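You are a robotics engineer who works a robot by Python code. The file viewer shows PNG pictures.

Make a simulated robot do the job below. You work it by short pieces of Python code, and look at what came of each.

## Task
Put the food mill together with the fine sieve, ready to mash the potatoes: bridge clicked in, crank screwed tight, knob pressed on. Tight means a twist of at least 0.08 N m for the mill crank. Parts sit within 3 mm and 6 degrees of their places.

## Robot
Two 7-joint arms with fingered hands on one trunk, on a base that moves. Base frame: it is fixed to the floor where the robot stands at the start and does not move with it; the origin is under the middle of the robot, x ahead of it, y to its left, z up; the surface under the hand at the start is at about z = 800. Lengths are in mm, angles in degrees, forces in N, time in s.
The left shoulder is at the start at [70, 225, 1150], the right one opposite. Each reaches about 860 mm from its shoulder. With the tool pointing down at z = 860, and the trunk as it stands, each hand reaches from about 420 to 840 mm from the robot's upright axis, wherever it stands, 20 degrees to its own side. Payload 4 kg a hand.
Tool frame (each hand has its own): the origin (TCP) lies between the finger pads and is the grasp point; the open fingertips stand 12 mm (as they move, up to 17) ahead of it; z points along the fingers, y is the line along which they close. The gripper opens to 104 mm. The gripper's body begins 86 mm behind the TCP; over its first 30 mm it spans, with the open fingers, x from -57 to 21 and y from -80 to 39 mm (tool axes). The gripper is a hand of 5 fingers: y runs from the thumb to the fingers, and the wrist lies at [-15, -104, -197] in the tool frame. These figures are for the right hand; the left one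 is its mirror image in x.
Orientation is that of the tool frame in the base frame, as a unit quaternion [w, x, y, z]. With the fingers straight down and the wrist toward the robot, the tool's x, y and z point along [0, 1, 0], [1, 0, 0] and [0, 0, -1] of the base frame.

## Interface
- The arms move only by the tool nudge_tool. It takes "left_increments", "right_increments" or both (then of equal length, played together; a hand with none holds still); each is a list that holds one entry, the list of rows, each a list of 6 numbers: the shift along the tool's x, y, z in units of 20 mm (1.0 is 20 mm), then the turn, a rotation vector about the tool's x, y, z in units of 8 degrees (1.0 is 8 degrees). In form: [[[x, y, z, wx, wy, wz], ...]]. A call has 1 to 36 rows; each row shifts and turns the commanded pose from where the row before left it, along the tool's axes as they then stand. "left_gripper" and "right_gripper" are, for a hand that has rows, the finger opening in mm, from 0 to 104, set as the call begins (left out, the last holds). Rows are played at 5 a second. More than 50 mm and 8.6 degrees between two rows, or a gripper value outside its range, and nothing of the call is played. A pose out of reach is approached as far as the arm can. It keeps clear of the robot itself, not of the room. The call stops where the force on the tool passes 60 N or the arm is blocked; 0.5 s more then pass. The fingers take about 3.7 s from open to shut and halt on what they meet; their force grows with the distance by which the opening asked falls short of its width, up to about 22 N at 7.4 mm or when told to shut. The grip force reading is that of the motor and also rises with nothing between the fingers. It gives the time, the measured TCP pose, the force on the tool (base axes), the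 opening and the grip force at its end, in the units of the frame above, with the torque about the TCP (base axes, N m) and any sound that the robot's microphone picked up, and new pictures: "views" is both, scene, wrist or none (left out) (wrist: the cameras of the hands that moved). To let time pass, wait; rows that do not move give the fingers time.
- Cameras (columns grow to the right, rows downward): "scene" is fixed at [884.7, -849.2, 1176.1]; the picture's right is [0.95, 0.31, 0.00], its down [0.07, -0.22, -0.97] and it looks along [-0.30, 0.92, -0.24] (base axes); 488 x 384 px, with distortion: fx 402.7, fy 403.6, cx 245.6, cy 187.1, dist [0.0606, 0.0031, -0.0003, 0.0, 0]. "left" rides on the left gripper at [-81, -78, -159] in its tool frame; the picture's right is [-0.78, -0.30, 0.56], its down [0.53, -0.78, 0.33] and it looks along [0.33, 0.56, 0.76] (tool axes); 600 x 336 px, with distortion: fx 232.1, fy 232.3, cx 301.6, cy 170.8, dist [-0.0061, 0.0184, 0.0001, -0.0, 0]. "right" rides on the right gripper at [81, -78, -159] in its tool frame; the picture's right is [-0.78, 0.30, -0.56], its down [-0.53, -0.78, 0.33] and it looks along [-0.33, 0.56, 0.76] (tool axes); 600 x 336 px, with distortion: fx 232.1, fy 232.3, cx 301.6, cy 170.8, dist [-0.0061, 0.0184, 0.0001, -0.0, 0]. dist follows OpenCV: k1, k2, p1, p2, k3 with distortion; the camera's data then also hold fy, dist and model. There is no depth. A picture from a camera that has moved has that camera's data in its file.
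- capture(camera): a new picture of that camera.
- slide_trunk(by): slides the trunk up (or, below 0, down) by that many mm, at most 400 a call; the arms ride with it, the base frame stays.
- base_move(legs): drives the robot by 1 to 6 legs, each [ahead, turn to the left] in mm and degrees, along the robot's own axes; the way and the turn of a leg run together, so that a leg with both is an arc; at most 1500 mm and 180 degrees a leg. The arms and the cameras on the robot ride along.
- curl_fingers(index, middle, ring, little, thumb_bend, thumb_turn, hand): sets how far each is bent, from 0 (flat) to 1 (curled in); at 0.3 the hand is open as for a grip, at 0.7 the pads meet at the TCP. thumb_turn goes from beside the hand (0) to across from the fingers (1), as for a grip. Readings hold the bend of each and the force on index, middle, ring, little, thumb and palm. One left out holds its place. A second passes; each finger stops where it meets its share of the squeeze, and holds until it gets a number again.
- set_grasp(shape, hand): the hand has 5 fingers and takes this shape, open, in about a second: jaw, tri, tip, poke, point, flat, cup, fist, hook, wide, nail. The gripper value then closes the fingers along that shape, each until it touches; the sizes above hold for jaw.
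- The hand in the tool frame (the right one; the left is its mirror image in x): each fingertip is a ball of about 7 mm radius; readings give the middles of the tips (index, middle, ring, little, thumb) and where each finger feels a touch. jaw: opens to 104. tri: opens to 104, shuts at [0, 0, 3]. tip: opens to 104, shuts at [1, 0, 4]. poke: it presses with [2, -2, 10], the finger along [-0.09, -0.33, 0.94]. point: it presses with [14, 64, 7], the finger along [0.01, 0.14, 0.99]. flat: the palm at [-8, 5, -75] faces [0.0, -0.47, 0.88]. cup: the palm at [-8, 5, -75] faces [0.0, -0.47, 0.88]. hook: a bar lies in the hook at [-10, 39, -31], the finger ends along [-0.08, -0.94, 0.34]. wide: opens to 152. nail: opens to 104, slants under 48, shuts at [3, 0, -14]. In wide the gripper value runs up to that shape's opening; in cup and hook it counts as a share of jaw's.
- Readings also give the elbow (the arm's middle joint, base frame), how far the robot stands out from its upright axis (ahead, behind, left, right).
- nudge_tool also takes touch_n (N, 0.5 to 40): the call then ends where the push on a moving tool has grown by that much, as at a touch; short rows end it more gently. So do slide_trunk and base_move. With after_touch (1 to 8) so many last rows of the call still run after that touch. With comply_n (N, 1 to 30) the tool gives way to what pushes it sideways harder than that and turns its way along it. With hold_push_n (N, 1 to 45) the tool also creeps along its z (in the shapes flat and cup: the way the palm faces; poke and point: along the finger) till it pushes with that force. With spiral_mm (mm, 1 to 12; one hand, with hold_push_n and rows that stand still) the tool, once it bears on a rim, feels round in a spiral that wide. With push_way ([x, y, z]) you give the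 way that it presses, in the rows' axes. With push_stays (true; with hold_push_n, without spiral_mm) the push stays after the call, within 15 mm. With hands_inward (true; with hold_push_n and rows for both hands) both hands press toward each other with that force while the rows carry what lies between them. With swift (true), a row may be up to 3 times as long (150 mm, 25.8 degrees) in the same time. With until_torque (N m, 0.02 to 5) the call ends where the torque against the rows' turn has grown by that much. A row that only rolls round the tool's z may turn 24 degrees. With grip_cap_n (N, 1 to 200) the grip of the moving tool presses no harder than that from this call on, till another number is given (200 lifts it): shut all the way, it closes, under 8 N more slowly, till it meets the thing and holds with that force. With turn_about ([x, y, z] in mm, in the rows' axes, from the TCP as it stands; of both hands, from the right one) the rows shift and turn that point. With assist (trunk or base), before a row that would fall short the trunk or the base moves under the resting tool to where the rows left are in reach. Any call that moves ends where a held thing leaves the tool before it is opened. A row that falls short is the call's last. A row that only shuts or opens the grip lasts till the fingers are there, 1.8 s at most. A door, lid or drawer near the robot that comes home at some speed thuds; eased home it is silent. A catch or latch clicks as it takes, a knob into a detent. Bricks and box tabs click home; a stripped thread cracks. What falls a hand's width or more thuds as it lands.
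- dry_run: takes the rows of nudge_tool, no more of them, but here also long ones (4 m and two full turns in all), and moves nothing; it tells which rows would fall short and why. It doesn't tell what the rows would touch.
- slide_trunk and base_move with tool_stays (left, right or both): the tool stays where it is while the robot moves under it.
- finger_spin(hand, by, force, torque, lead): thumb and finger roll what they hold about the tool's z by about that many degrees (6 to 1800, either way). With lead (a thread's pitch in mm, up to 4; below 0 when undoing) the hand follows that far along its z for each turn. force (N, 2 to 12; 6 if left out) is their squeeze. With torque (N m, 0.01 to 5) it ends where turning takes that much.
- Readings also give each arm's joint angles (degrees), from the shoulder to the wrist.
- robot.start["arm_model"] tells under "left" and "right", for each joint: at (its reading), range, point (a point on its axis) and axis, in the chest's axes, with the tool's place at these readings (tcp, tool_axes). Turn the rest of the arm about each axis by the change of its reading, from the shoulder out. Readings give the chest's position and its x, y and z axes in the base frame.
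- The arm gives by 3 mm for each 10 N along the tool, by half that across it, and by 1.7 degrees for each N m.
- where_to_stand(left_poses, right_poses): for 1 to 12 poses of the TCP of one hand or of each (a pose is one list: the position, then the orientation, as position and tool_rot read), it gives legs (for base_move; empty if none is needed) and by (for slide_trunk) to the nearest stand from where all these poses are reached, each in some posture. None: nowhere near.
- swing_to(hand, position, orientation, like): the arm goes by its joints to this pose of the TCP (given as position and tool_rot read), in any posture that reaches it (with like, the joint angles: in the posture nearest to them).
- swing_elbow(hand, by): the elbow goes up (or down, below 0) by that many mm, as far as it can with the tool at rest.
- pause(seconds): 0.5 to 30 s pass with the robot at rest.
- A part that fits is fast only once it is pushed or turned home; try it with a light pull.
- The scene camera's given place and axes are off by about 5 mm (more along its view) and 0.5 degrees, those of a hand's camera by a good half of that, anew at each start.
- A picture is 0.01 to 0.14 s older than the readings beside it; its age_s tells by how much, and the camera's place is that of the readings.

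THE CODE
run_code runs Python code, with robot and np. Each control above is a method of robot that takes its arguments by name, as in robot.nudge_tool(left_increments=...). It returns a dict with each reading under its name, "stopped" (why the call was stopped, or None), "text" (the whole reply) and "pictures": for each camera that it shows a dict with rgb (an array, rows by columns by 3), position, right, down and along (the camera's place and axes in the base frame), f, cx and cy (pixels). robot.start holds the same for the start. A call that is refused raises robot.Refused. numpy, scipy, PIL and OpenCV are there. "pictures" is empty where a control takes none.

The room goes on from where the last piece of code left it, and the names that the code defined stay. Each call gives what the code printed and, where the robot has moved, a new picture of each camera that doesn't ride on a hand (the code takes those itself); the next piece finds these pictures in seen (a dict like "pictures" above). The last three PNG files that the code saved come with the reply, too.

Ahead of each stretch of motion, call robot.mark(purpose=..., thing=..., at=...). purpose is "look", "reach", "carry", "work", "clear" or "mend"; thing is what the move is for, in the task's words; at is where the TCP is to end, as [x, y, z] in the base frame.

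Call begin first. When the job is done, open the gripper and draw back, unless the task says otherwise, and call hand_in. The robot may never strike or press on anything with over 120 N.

Request:
begin()

```text
The code runs in /workdir/runs/start0.
time_s: 0.0
left_position: [569.9, 232.7, 1122.0]
left_tool_rot: [0.001, 0.707, 0.707, 0.0]
left_contact_force: [-0.3, -0.9, 1.0]
left_torque: [-0.07, 0.03, -0.02]
left_gripper_width: 103.5
left_finger_force: 0.0
left_shape: jaw
left_bend: [0.3, 0.3, 0.3, 0.3, 0.3, 0.97]
left_finger forces: [0.0, 0.1, 0.1, 0.1, 0.0, 0.0]
left_fingertips: [[-5.8, 57.8, 2.8], [10.8, 59.5, 3.8], [28.0, 60.2, 0.7], [43.3, 57.2, -19.1], [0.2, -58.3, 1.8]]
left_joint angles: [77.5, 40.5, -39.7, 103.0, 56.7, -108.1, 40.7]
left_elbow: [326.6, 431.5, 1107.3]
right_position: [534.9, -182.5, 1123.0]
right_tool_rot: [0.001, 0.707, 0.707, 0.0]
right_contact_force: [0.5, 0.7, 0.0]
right_torque: [-0.05, -0.02, 0.02]
right_gripper_width: 103.8
right_finger_force: 0.0
right_shape: jaw
right_bend: [0.3, 0.3, 0.3, 0.3, 0.3, 0.97]
right_finger forces: [0.1, 0.1, 0.1, 0.0, 0.0, 0.0]
right_fingertips: [[5.7, 58.2, 3.4], [-11.2, 59.0, 4.6], [-27.9, 58.9, 0.5], [-43.0, 56.9, -19.5], [-0.1, -58.7, 1.4]]
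right_joint angles: [88.6, 42.7, -55.5, 109.9, -114.2, 104.2, -124.4]
right_elbow: [320.6, -437.2, 1156.3]
trunk travel left (down, up): [-645.0, 295.0]
robot x, y, heading: [3.6, 0.9, 0.3]
stands out: [645.0, 270.0, 511.0, 515.0]
chest position: [0.6, -0.0, 1150.3]
chest axes: [[1.0, 0.0, -0.0002], [0.0, 1.0, 0.0], [0.0002, 0.0, 1.0]]
at 0 s; pictures: scene
```

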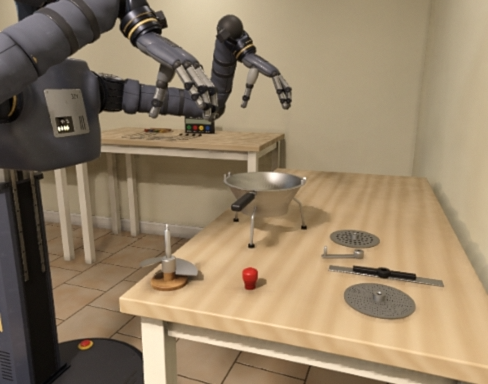

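```python
from PIL import Image
import cv2, os
print(robot.start.keys())
print(robot.start['arm_model'])
def save(p,name,scale=2,crop=None):
    im=Image.fromarray(np.asarray(p['rgb']).astype(np.uint8))
    if crop: im=im.crop(crop)
    im=im.resize((int(im.width*scale),int(im.height*scale)),Image.BICUBIC)
    im.save(name)
P={}
for c in ['scene','left','right']:
    r=robot.capture(camera=c)
    p=r['pictures'][c]; P[c]=p
    print(c,{k:v for k,v in p.items() if k!='rgb'})
    save(p,c+'0.png',2.5)
print(r['text'])
```

```text
dict_keys(['stopped', 'text', 'time_s', 'left_position', 'left_tool_rot', 'left_contact_force', 'left_torque', 'left_gripper_width', 'left_finger_force', 'left_shape', 'left_bend', 'left_finger forces', 'left_fingertips', 'left_joint angles', 'left_elbow', 'right_position', 'right_tool_rot', 'right_contact_force', 'right_torque', 'right_gripper_width', 'right_finger_force', 'right_shape', 'right_bend', 'right_finger forces', 'right_fingertips', 'right_joint angles', 'right_elbow', 'trunk travel left (down, up)', 'robot x, y, heading', 'stands out', 'chest position', 'chest axes', 'pictures', 'arm_model'])
{'left': {'at': [77.48, 40.52, -39.68, 103.05, 56.73, -108.05, 40.67], 'range': [[-66.0, 170.0], [-23.0, 147.0], [-147.0, 147.0], [2.0, 144.0], [-164.0, 164.0], [-115.0, 115.0], [-172.0, 172.0]], 'point': [[69.8, 155.0, 0.1], [69.8, 225.0, 0.1], [143.2, 289.3, -16.2], [326.1, 429.7, -41.0], [381.8, 378.7, 26.4], [463.9, 248.1, 170.1], [497.0, 248.0, 126.1]], 'axis': [[0.0, -1.0, 0.0], [0.2166, 0.0, 0.9763], [-0.7422, -0.6497, 0.1646], [0.3498, -0.585, -0.7317], [-0.3893, 0.6196, -0.6816], [-0.5205, -0.7585, -0.3922], [-0.6019, 0.0001, 0.7986]], 'slides': [False, False, False, False, False, False, False], 'tcp': [568.3, 233.0, -27.2], 'tool_axes':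 [[0.0001, 1.0, 0.0], [1.0, -0.0001, 0.0001], [0.0001, 0.0, -1.0]]}, 'right': {'at': [88.56, 42.73, -55.52, 109.9, -114.16, 104.2, -124.35], 'range': [[-66.0, 170.0], [-23.0, 147.0], [-147.0, 147.0], [2.0, 144.0], [-164.0, 164.0], [-115.0, 115.0], [-172.0, 172.0]], 'point': [[69.8, -155.0, 0.1], [69.8, -225.0, 0.1], [142.5, -292.2, -1.7], [323.5, -436.8, 5.1], [369.9, -366.1, 60.6], [430.9, -197.4, 171.3], [464.0, -197.4, 127.4]], 'axis': [[0.0, -1.0, 0.0], [-0.0249, 0.0, -0.9997], [0.7343, -0.6786, -0.0183], [-0.3635, -0.4158, 0.8337], [0.2892, 0.8003, 0.5252], [-0.6593, 0.5643, -0.4969], [0.602, 0.0001, -0.7985]], 'slides': [False, False, False, False, False, False, False], 'tcp': [535.4, -182.4, -25.9], 'tool_axes': [[0.0, 1.0, 0.0001], [1.0, 0.0, 0.0002], [0.0002, 0.0001, -1.0]]}}
scene {'position': array([ 884.7, -849.2, 1176.1]), 'right': array([0.9498, 0.3129, 0.    ]), 'down': array([ 0.0737, -0.2236, -0.9719]), 'along': array([-0.3041,  0.9231, -0.2355]), 'f': 402.7, 'cx': 245.6, 'cy': 187.1, 'fy': 403.6, 'dist': array([ 0.0606,  0.0031, -0.0003,  0.    ,  0.    ]), 'model': 'radial', 'age_s': 0.046}
left {'position': array([ 490.8,  153.9, 1282.8]), 'right': array([-0.2943, -0.7758, -0.558 ]), 'down': array([-0.7771,  0.5341, -0.3329]), 'along': array([ 0.5564,  0.3357, -0.7601]), 'f': 232.1, 'cx': 301.6, 'cy': 170.8, 'fy': 232.3, 'dist': array([-0.0061,  0.0184,  0.0001, -0.    ,  0.    ]), 'model': 'radial', 'age_s': 0.021}
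right {'position': array([ 457.7, -101.3, 1282.7]), 'right': array([ 0.296 , -0.7751,  0.5582]), 'down': array([-0.7765, -0.5355, -0.3321]), 'along': array([ 0.5563, -0.335 , -0.7604]), 'f': 232.1, 'cx': 301.6, 'cy': 170.8, 'fy': 232.3, 'dist': array([-0.0061,  0.0184,  0.0001, -0.    ,  0.    ]), 'model': 'radial', 'age_s': 0.038}
taken
at 0 s; pictures: scene0.png, left0.png, right0.png
```

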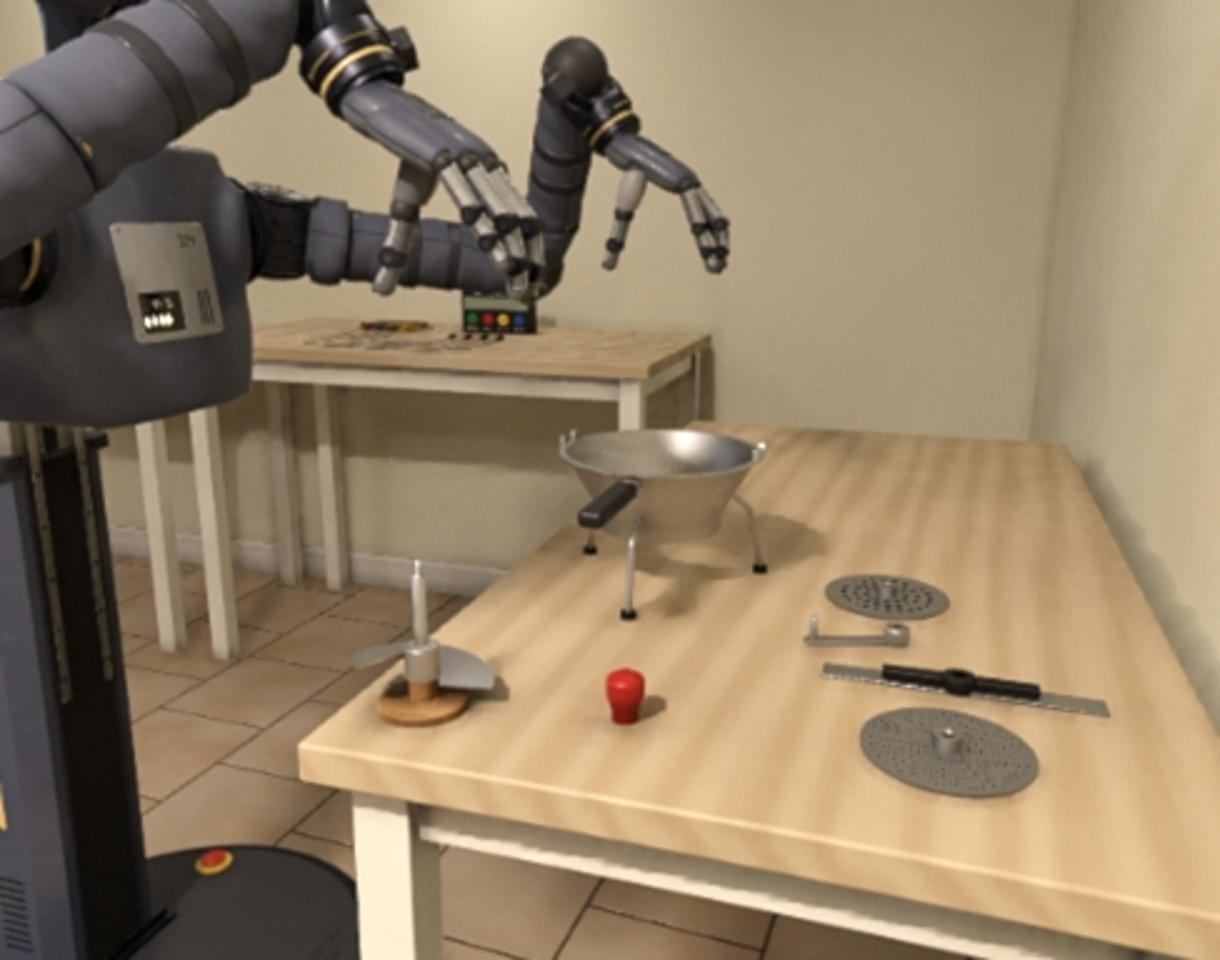

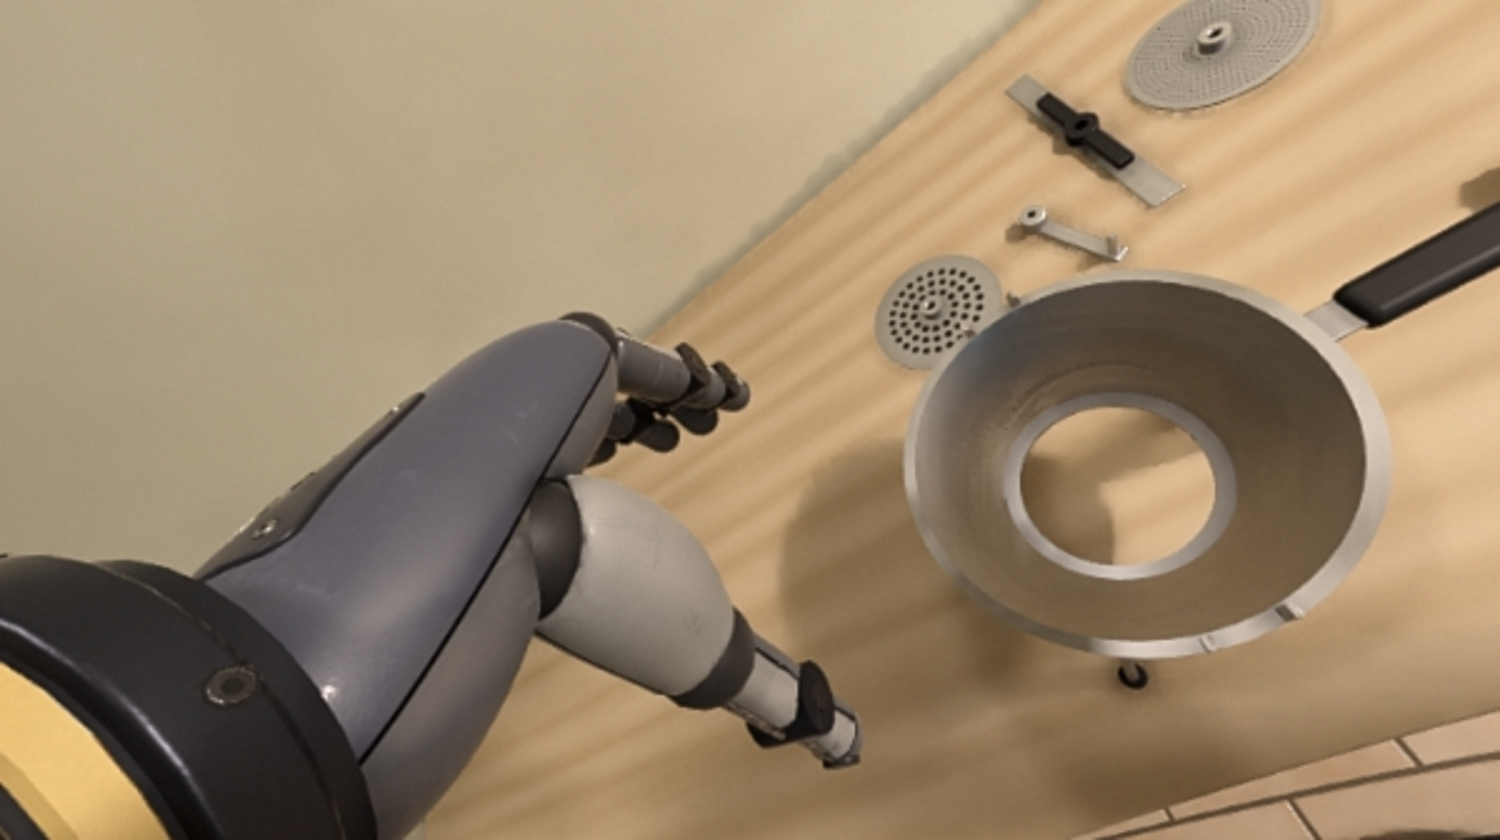

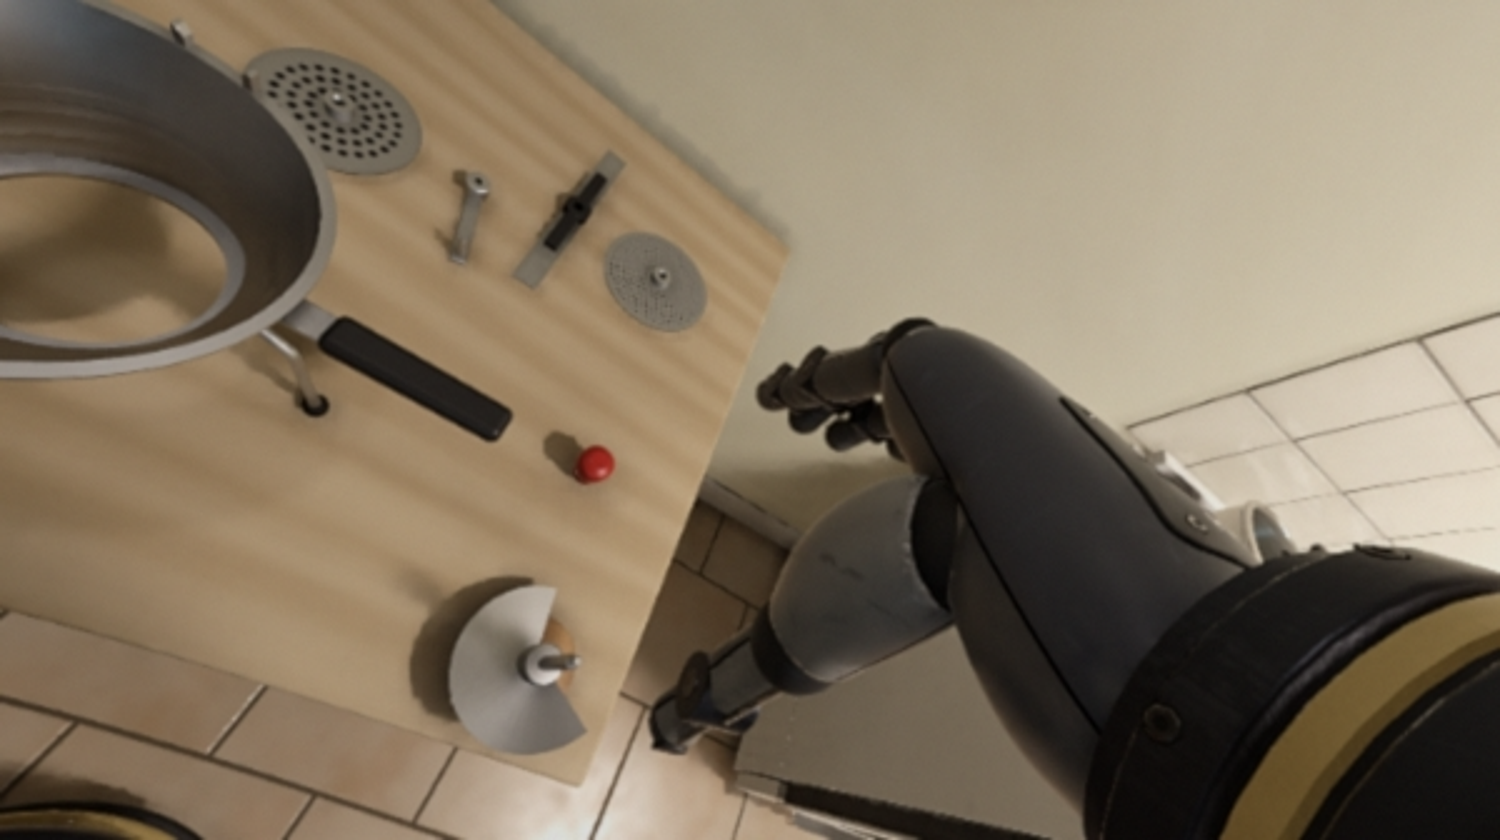

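```python
def cap(c,n=6):
    ims=[];p=None
    for i in range(n):
        p=robot.capture(camera=c)['pictures'][c]; ims.append(np.asarray(p['rgb']).astype(float))
    p=dict(p); p['rgb']=np.mean(ims,0); return p
def K(p): return np.array([[p['f'],0,p['cx']],[0,p['fy'],p['cy']],[0,0,1.]])
def Rc(p): return np.array([p['right'],p['down'],p['along']])
def ray(p,u,v):
    x=cv2.undistortPoints(np.array([[[u,v]]],float),K(p),np.array(p['dist'],float))[0,0]
    d=Rc(p).T@np.array([x[0],x[1],1]); return np.array(p['position'],float),d/np.linalg.norm(d)
def onz(p,u,v,z):
    o,d=ray(p,u,v); return o+d*(z-o[2])/d[2]
def proj(p,X):
    X=np.atleast_2d(np.array(X,float)); Xc=(X-p['position'])@Rc(p).T
    return cv2.projectPoints(Xc,np.zeros(3),np.zeros(3),K(p),np.array(p['dist'],float))[0][:,0]
def tri(*obs):
    A=np.zeros((3,3));b=np.zeros(3);rs=[]
    for p,u,v in obs:
        o,d=ray(p,u,v);M=np.eye(3)-np.outer(d,d);A+=M;b+=M@o;rs.append((o,M))
    X=np.linalg.solve(A,b); return X,[float(np.linalg.norm(M@(X-o))) for o,M in rs]
from PIL import ImageDraw
def zoom(p,name,box,s=8,pts=None,gamma=1.0,grid=10):
    a=np.clip(p['rgb'],0,255); a=255*(a/255.)**gamma
    im=Image.fromarray(a.astype(np.uint8)).crop(box); im=im.resize((im.width*s,im.height*s),Image.LANCZOS)
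    d=ImageDraw.Draw(im)
    f=lambda u,v:((u-box[0]+.5)*s,(v-box[1]+.5)*s)
    if grid:
        for u in range(-(-box[0]//grid)*grid,box[2],grid):
            x=f(u,0)[0]; d.line([x,0,x,8],fill=(0,0,255)); d.text((x+2,8),str(u),fill=(0,0,255))
        for v in range(-(-box[1]//grid)*grid,box[3],grid):
            y=f(0,v)[1]; d.line([0,y,8,y],fill=(0,0,255)); d.text((10,y-4),str(v),fill=(0,0,255))
    if pts is not None:
        for u,v in pts:
            x,y=f(u,v); d.ellipse([x-1.5,y-1.5,x+1.5,y+1.5],fill=(0,255,0))
    if name: im.save(name)
    return im
S0=cap('scene',10);L0=cap('left',10);R0=cap('right',10)
zoom(S0,'a.png',(210,160,320,260),10)
zoom(S0,'b.png',(310,220,455,330),8)
zoom(S0,'c.png',(130,215,275,300),8)
```

```text
at 0 s; pictures: a.png, b.png, c.png
```

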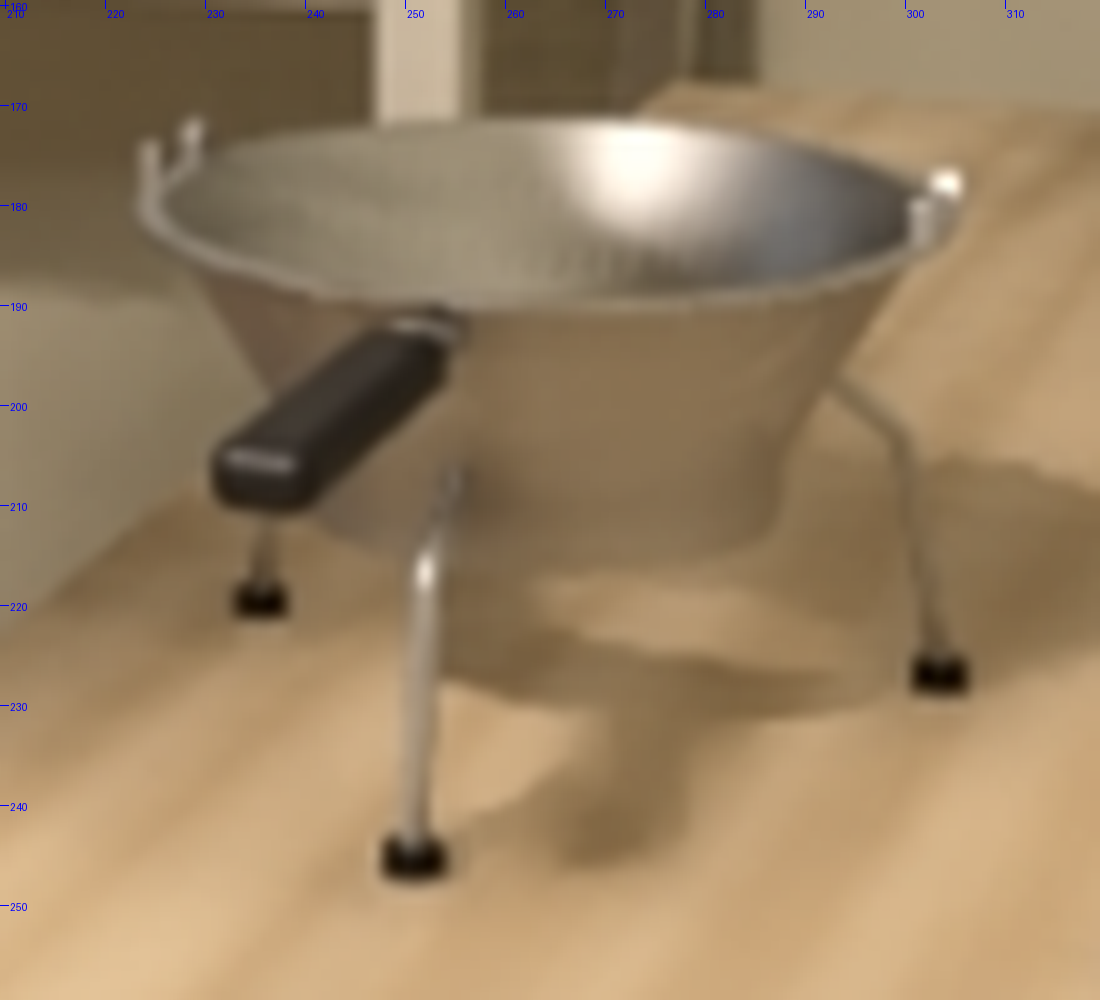

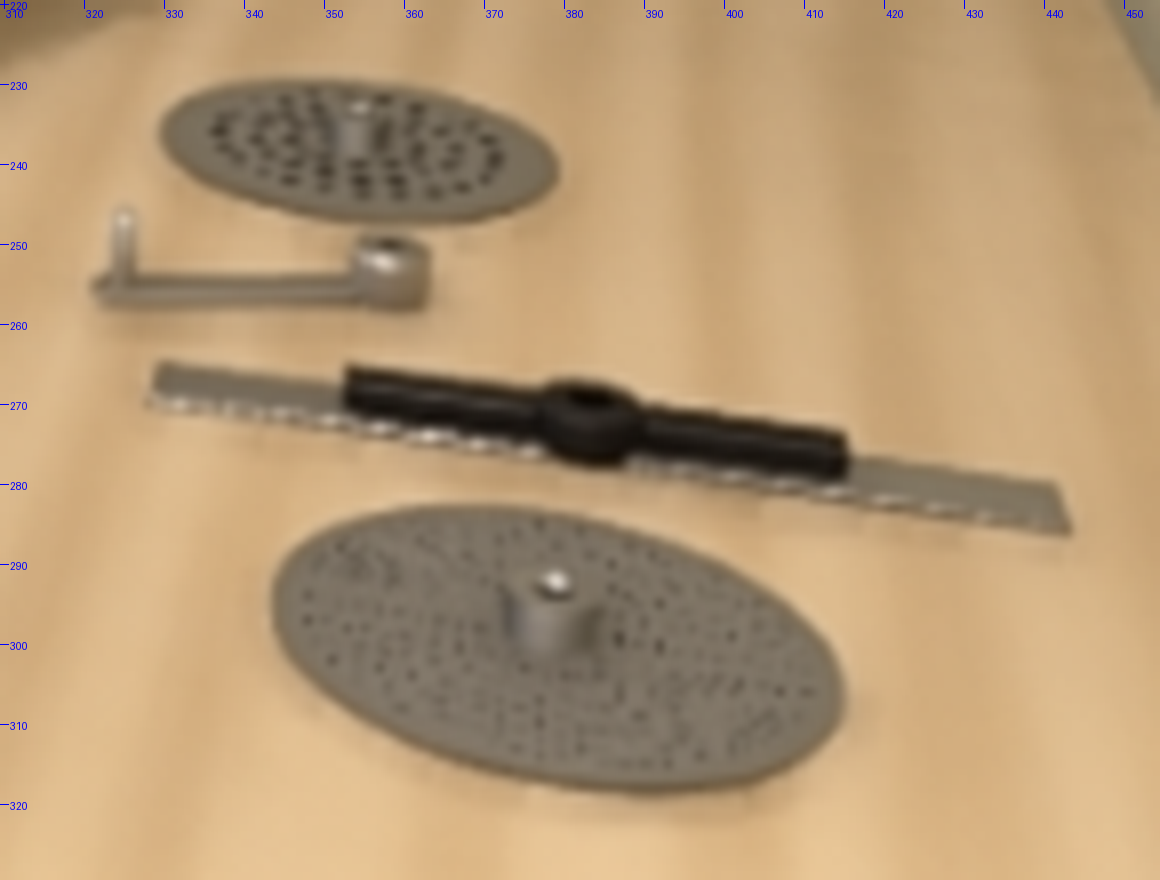

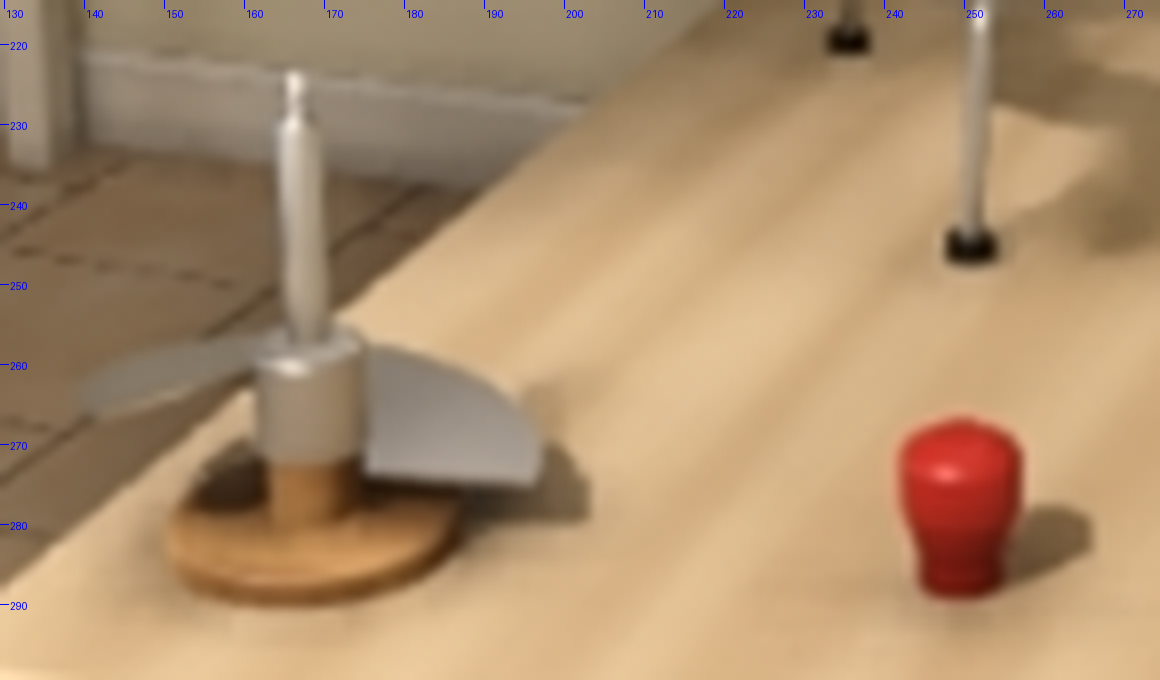

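```python
zoom(L0,'a.png',(350,90,570,285),6)
zoom(L0,'b.png',(390,0,540,115),9)
zoom(R0,'c.png',(165,50,295,145),10)
```

```text
at 0 s; pictures: a.png, b.png, c.png
```

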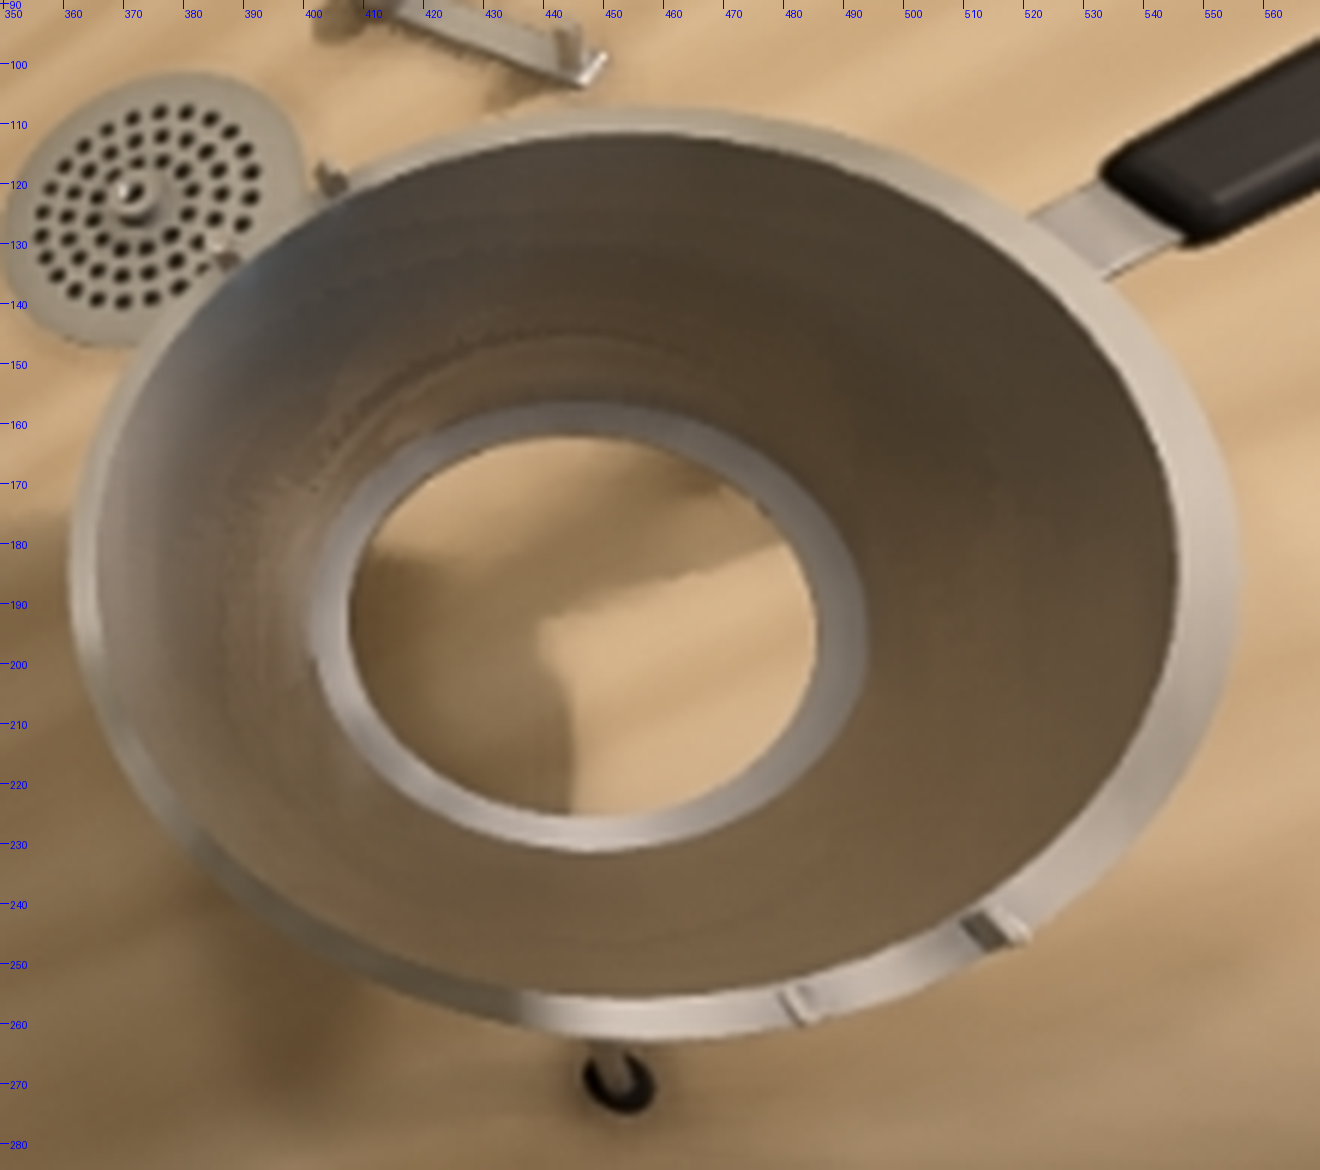

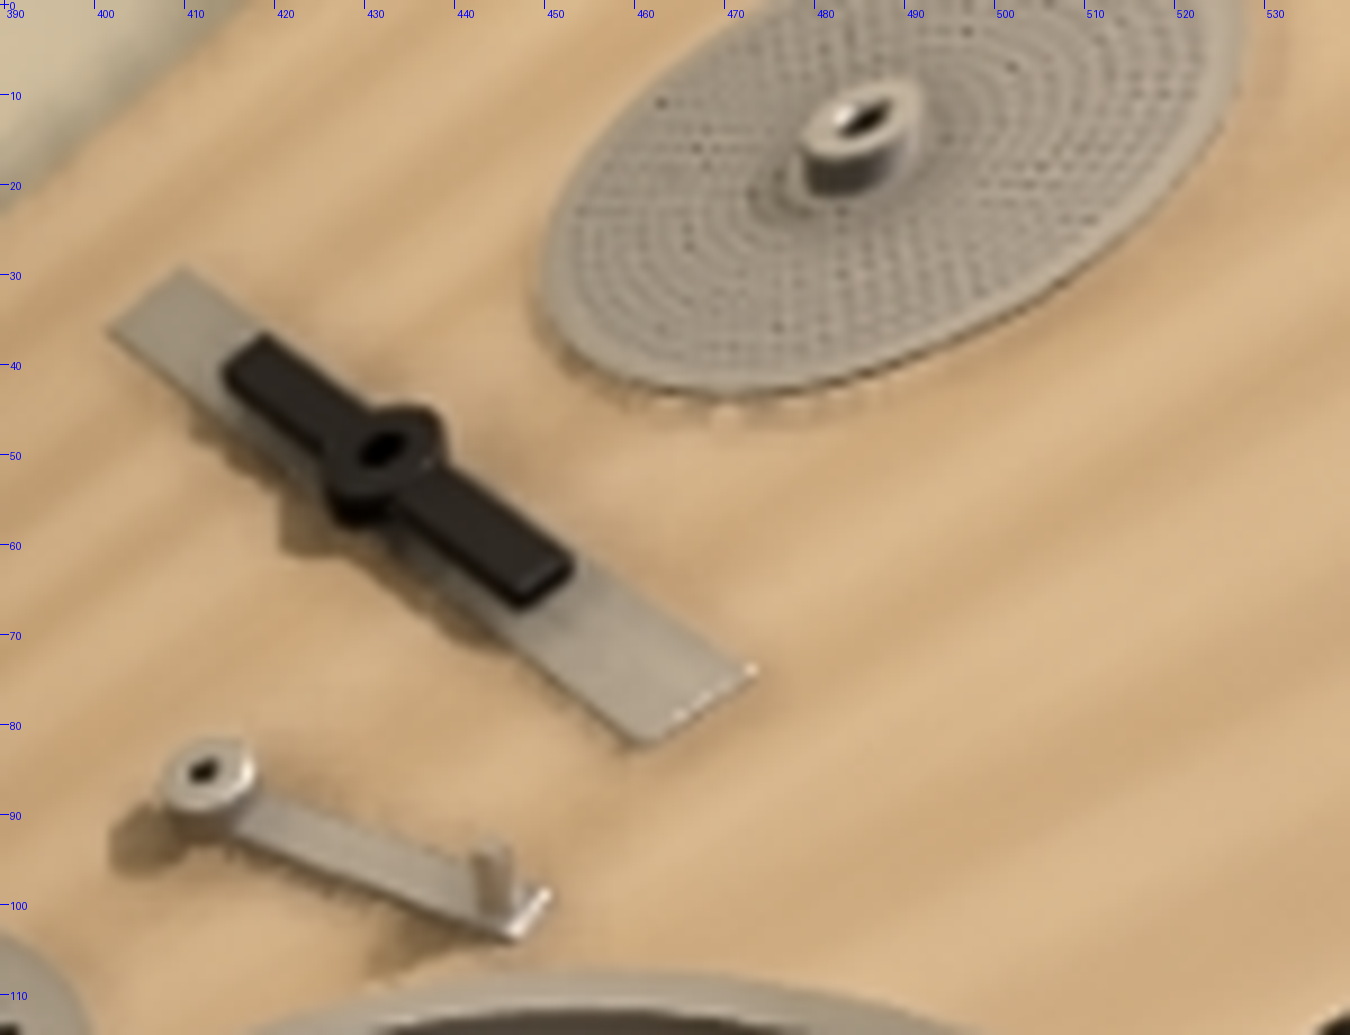

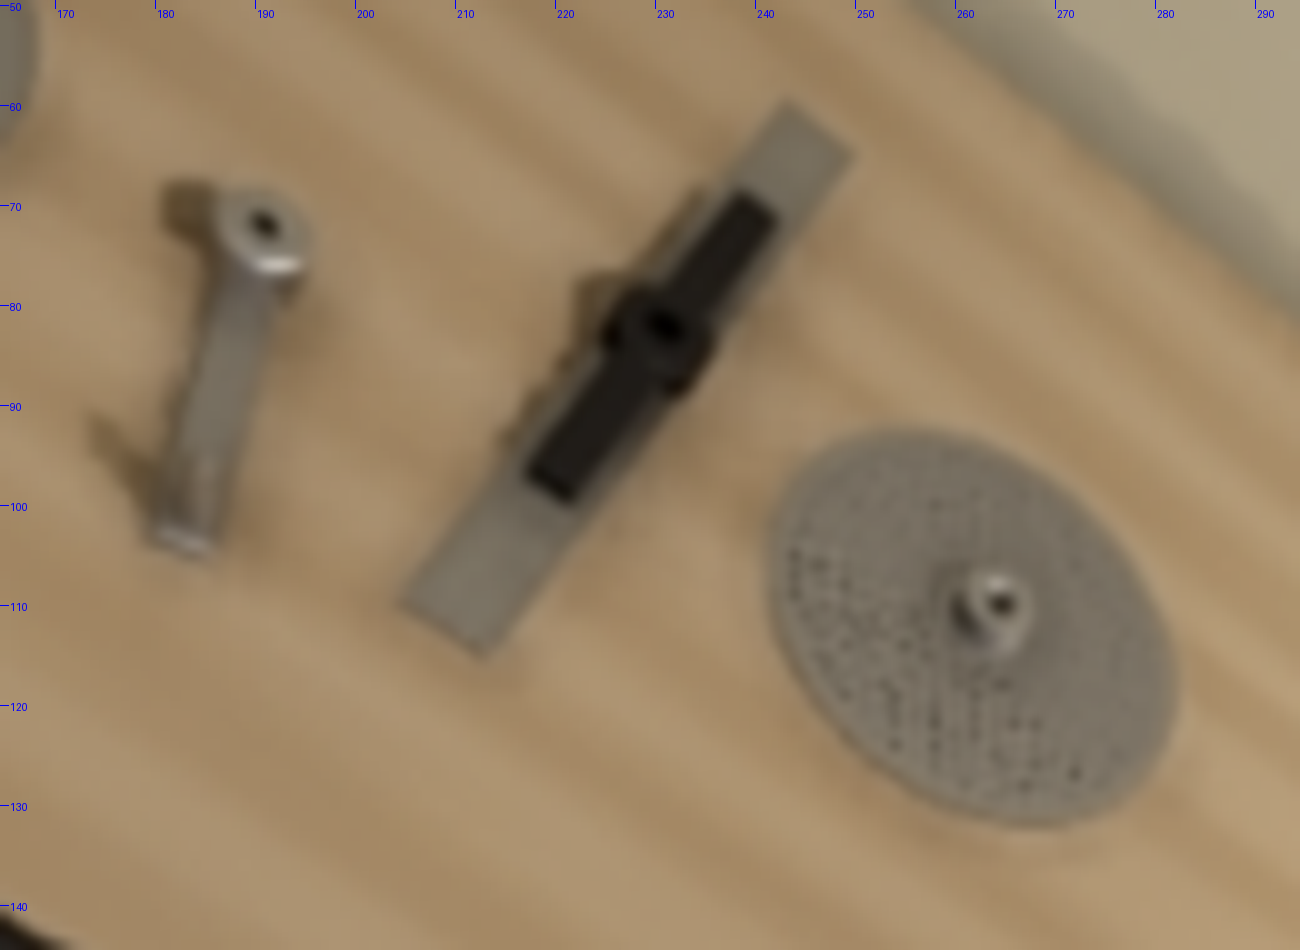

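```python
zoom(R0,'a.png',(160,165,270,315),7)
zoom(R0,'b.png',(0,0,215,185),6)
```

```text
at 0 s; pictures: a.png, b.png
```

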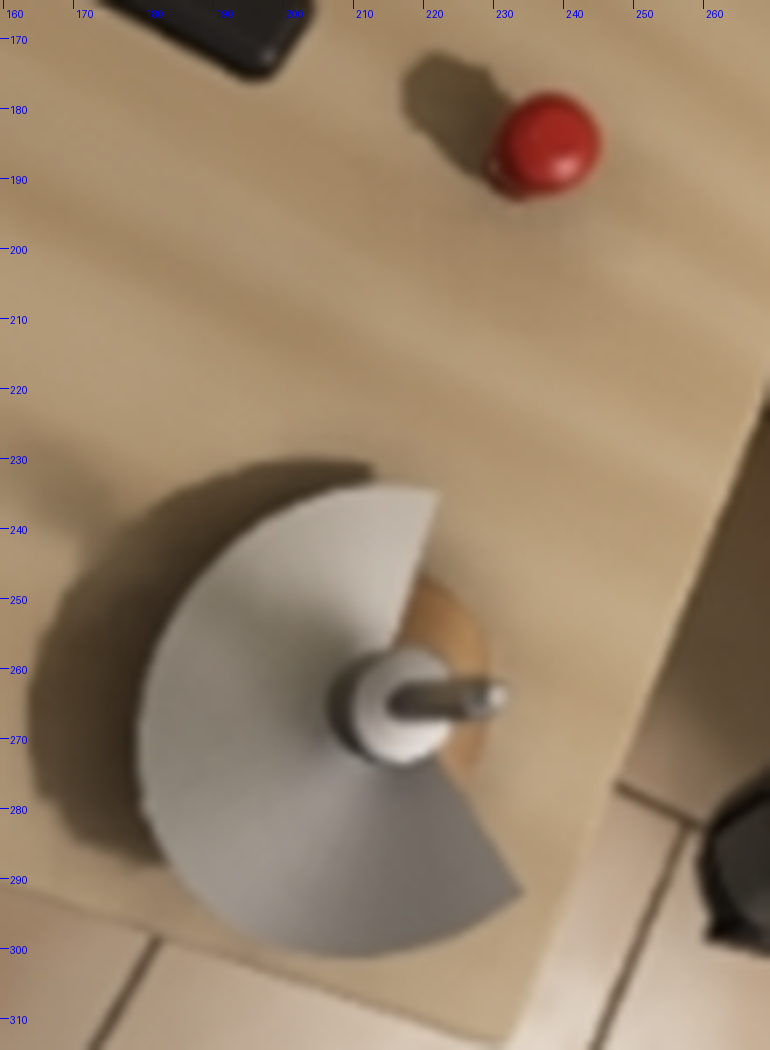

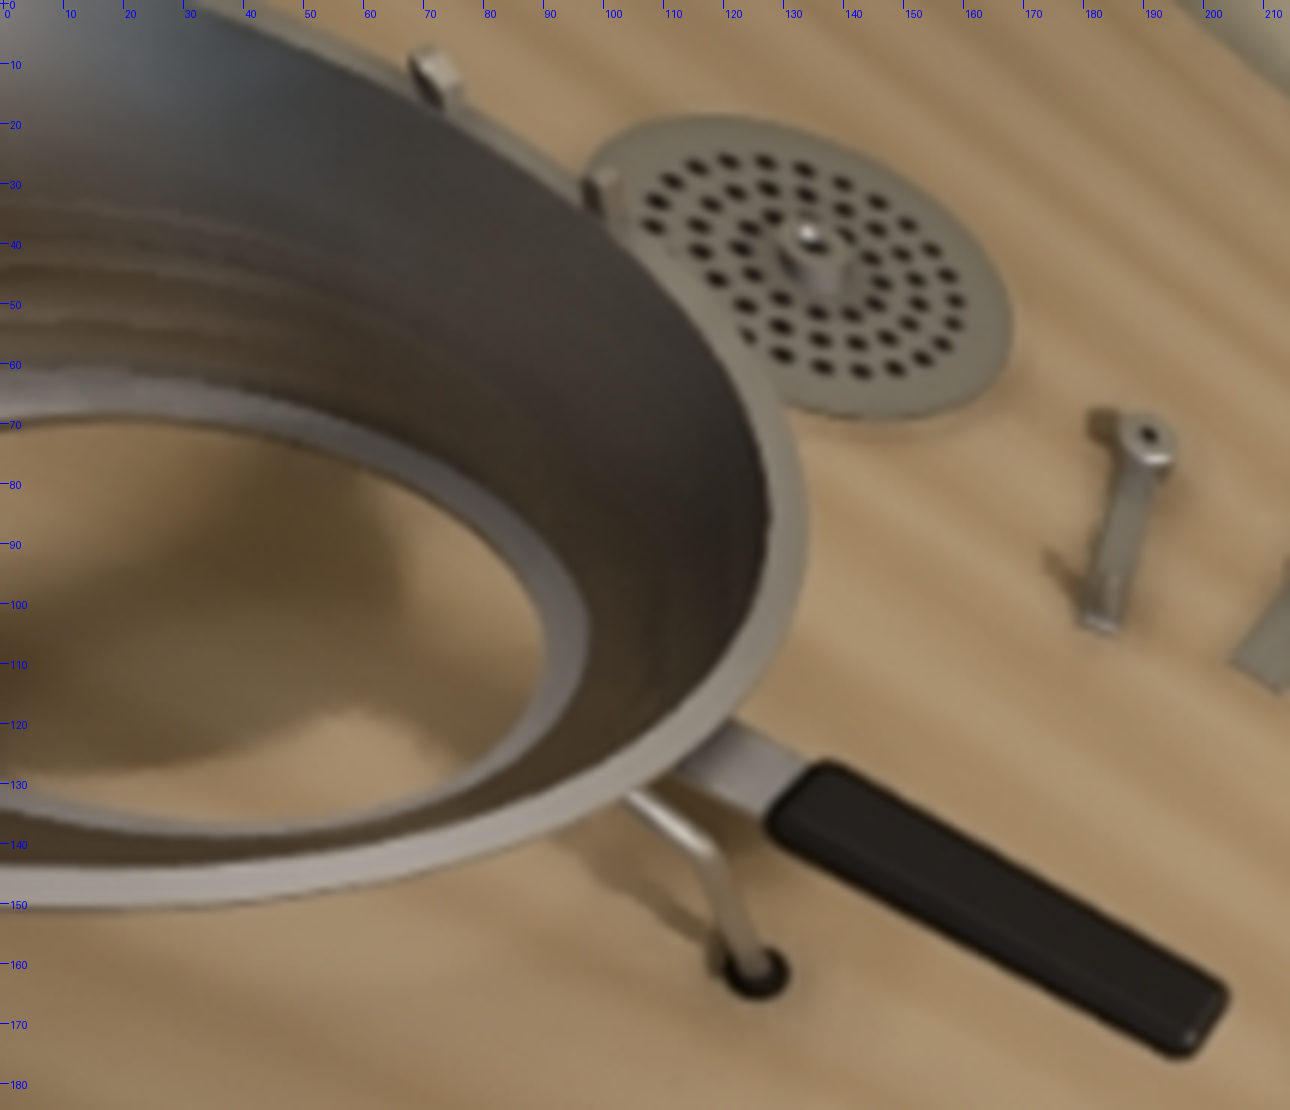

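```python
obs={
'fine':[(S0,378.3,292.7),(L0,485.4,12.5),(R0,264.5,109.8)],
'bridge':[(S0,383,269),(L0,432,49.3),(R0,231,82)],
'crank':[(S0,358.3,249.8),(L0,412.2,85.1),(R0,191,71.8)],
'coarse':[(S0,354.2,233.2),(L0,371.5,121.3),(R0,134.3,38.7)],
'b_n-':[(S0,328.2,269.7),(L0,473.5,73.8),(R0,212.8,115.3)],
'b_n+':[(S0,329.5,264.7),(L0,461,82.3),(R0,204.2,109.7)],
'b_f-':[(S0,443.3,286.0),(L0,409.8,29.2),(R0,250,64.7)],
'b_f+':[(S0,441.3,279.8),(L0,401.3,36),(R0,243,59.4)],
'pin':[(S0,325,245.5),(L0,443.8,94)],
'shafttop':[(S0,166.3,223.6),(R0,230.5,263.8)],
'knobtop':[(S0,249.6,269.5),(R0,238.8,184.6)],
'foot':[(S0,250.9,245),(R0,125.6,161.5)],
'foot2':[(S0,235.5,219.5),(L0,452.6,269.7)],
'blade1':[(S0,196.3,275.2),(R0,222.3,234.6)],
'lug_f+':[(S0,304,177),(L0,385.8,129.7),(R0,71.5,9.5)],
'lug_f-':[(S0,301.5,179.6),(L0,404,117),(R0,99.5,28.7)],
'lug_n-':[(S0,224.5,174),(L0,518,243.5)],
'lug_n+':[(S0,228.7,171.8),(L0,484,257)],
}
for k,o in obs.items():
    X,e=tri(*o); s=f'{k} {X.round(1)} {np.round(e,1)}'
    if len(o)==3:
        X,e=tri(*o[1:]); s+=f'  LR {X.round(1)} {np.round(e,1)}'
    print(s)
```

```text
fine [ 898.2 -145.1  817.8] [5.5 2.4 4.3]  LR [ 892.  -144.2  820.8] [1.7 1.7]
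bridge [905.9 -40.1 817.3] [6.4 2.7 4.4]  LR [899.9 -40.3 819.3] [1.3 1.3]
crank [853.2  36.9 820.9] [7.2 2.8 4.7]  LR [849.3  35.9 820.2] [1.2 1.2]
coarse [837.1 149.2 818.9] [7.8 3.4 4.7]  LR [832.  147.5 819.4] [1. 1.]
b_n- [798.1 -54.3 806.6] [6.8 3.5 5. ]  LR [790.5 -54.2 812.1] [1.8 1.8]
b_n+ [797.8 -31.4 806.8] [7.5 2.6 5.2]  LR [793.7 -32.4 806.5] [1.7 1.7]
b_f- [1015.6  -48.9  804. ] [5.3 2.9 4. ]  LR [1005.8  -48.3  809.3] [1.3 1.3]
b_f+ [1014.5  -25.9  805. ] [6.1 2.5 4.7]  LR [1006.8  -25.9  807.9] [1.7 1.7]
pin [783.5  11.7 833.6] [5.2 5.2]
shafttop [ 511.2 -204.1  928. ] [2.2 2.2]
knobtop [ 665.9 -174.   841.4] [4.5 4.5]
foot [609.1  11.1 812.9] [5.7 5.7]
foot2 [509.7 177.9 816.3] [6.1 6.1]
blade1 [ 566.  -195.3  825.8] [2.6 2.6]
lug_f+ [707.  139.7 955.4] [8.9 3.  6. ]  LR [705.6 139.2 950. ] [1.2 1.2]
lug_f- [707.  108.3 955.8] [8.2 2.3 5.9]  LR [705.7 107.5 950.7] [1.5 1.5]
lug_n- [506.3 106.1 962.6] [5.6 5.6]
lug_n+ [505.8 138.1 962.1] [5.7 5.7]
at 0 s; pictures: none, as the robot has not moved
```

```python
from scipy.spatial.transform import Rotation as Rot, Slerp
def q2R(q): return Rot.from_quat([q[1],q[2],q[3],q[0]]).as_matrix()
def R2q(R):
    q=Rot.from_matrix(R).as_quat(); return [float(q[3]),float(q[0]),float(q[1]),float(q[2])]
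st=robot.start
def pose(r,h): return np.array(r[h+'_position'],float),q2R(r[h+'_tool_rot'])
def tips(r,h):
    t,R=pose(r,h); return t+np.array(r[h+'_fingertips'])@R.T
pts=np.vstack([proj(S0,tips(st,'left')),proj(S0,tips(st,'right'))]); print(pts)
zoom(S0,'a.png',(140,60,305,130),8,pts,gamma=0.8)
zoom(L0,'b.png',(220,110,370,320),5,proj(L0,tips(st,'left')),gamma=0.8)
zoom(R0,'c.png',(240,110,390,320),5,proj(R0,tips(st,'right')),gamma=0.6)
for h,p in (('left',L0),('right',R0)):
    t,R=pose(st,h); print(R.T@(p['position']-t), Rc(p)@R)
```

```text
[[280.0715787  110.86860176]
 [282.10174041 110.95318275]
 [283.80660345 109.50006326]
 [284.16043293 101.95087227]
 [239.94101046 109.80255464]
 [208.42481018 121.60849011]
 [205.02111426 123.01360535]
 [200.94021687 121.3169142 ]
 [195.7181771  109.72730052]
 [149.07033193 119.08780152]]
[ -79.02743996  -78.87256004 -160.80010263] [[-0.77501027 -0.29508973  0.55867993]
 [ 0.53456955 -0.77756955  0.33104474]
 [ 0.33677533  0.55532467  0.76041064]]
[  80.97395776  -76.97395776 -159.92372554] [[-0.77588846  0.29678846 -0.55668389]
 [-0.53503051 -0.77696949  0.33175846]
 [-0.33392358  0.55522358  0.76165916]]
at 0 s; pictures: a.png, b.png, c.png
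```

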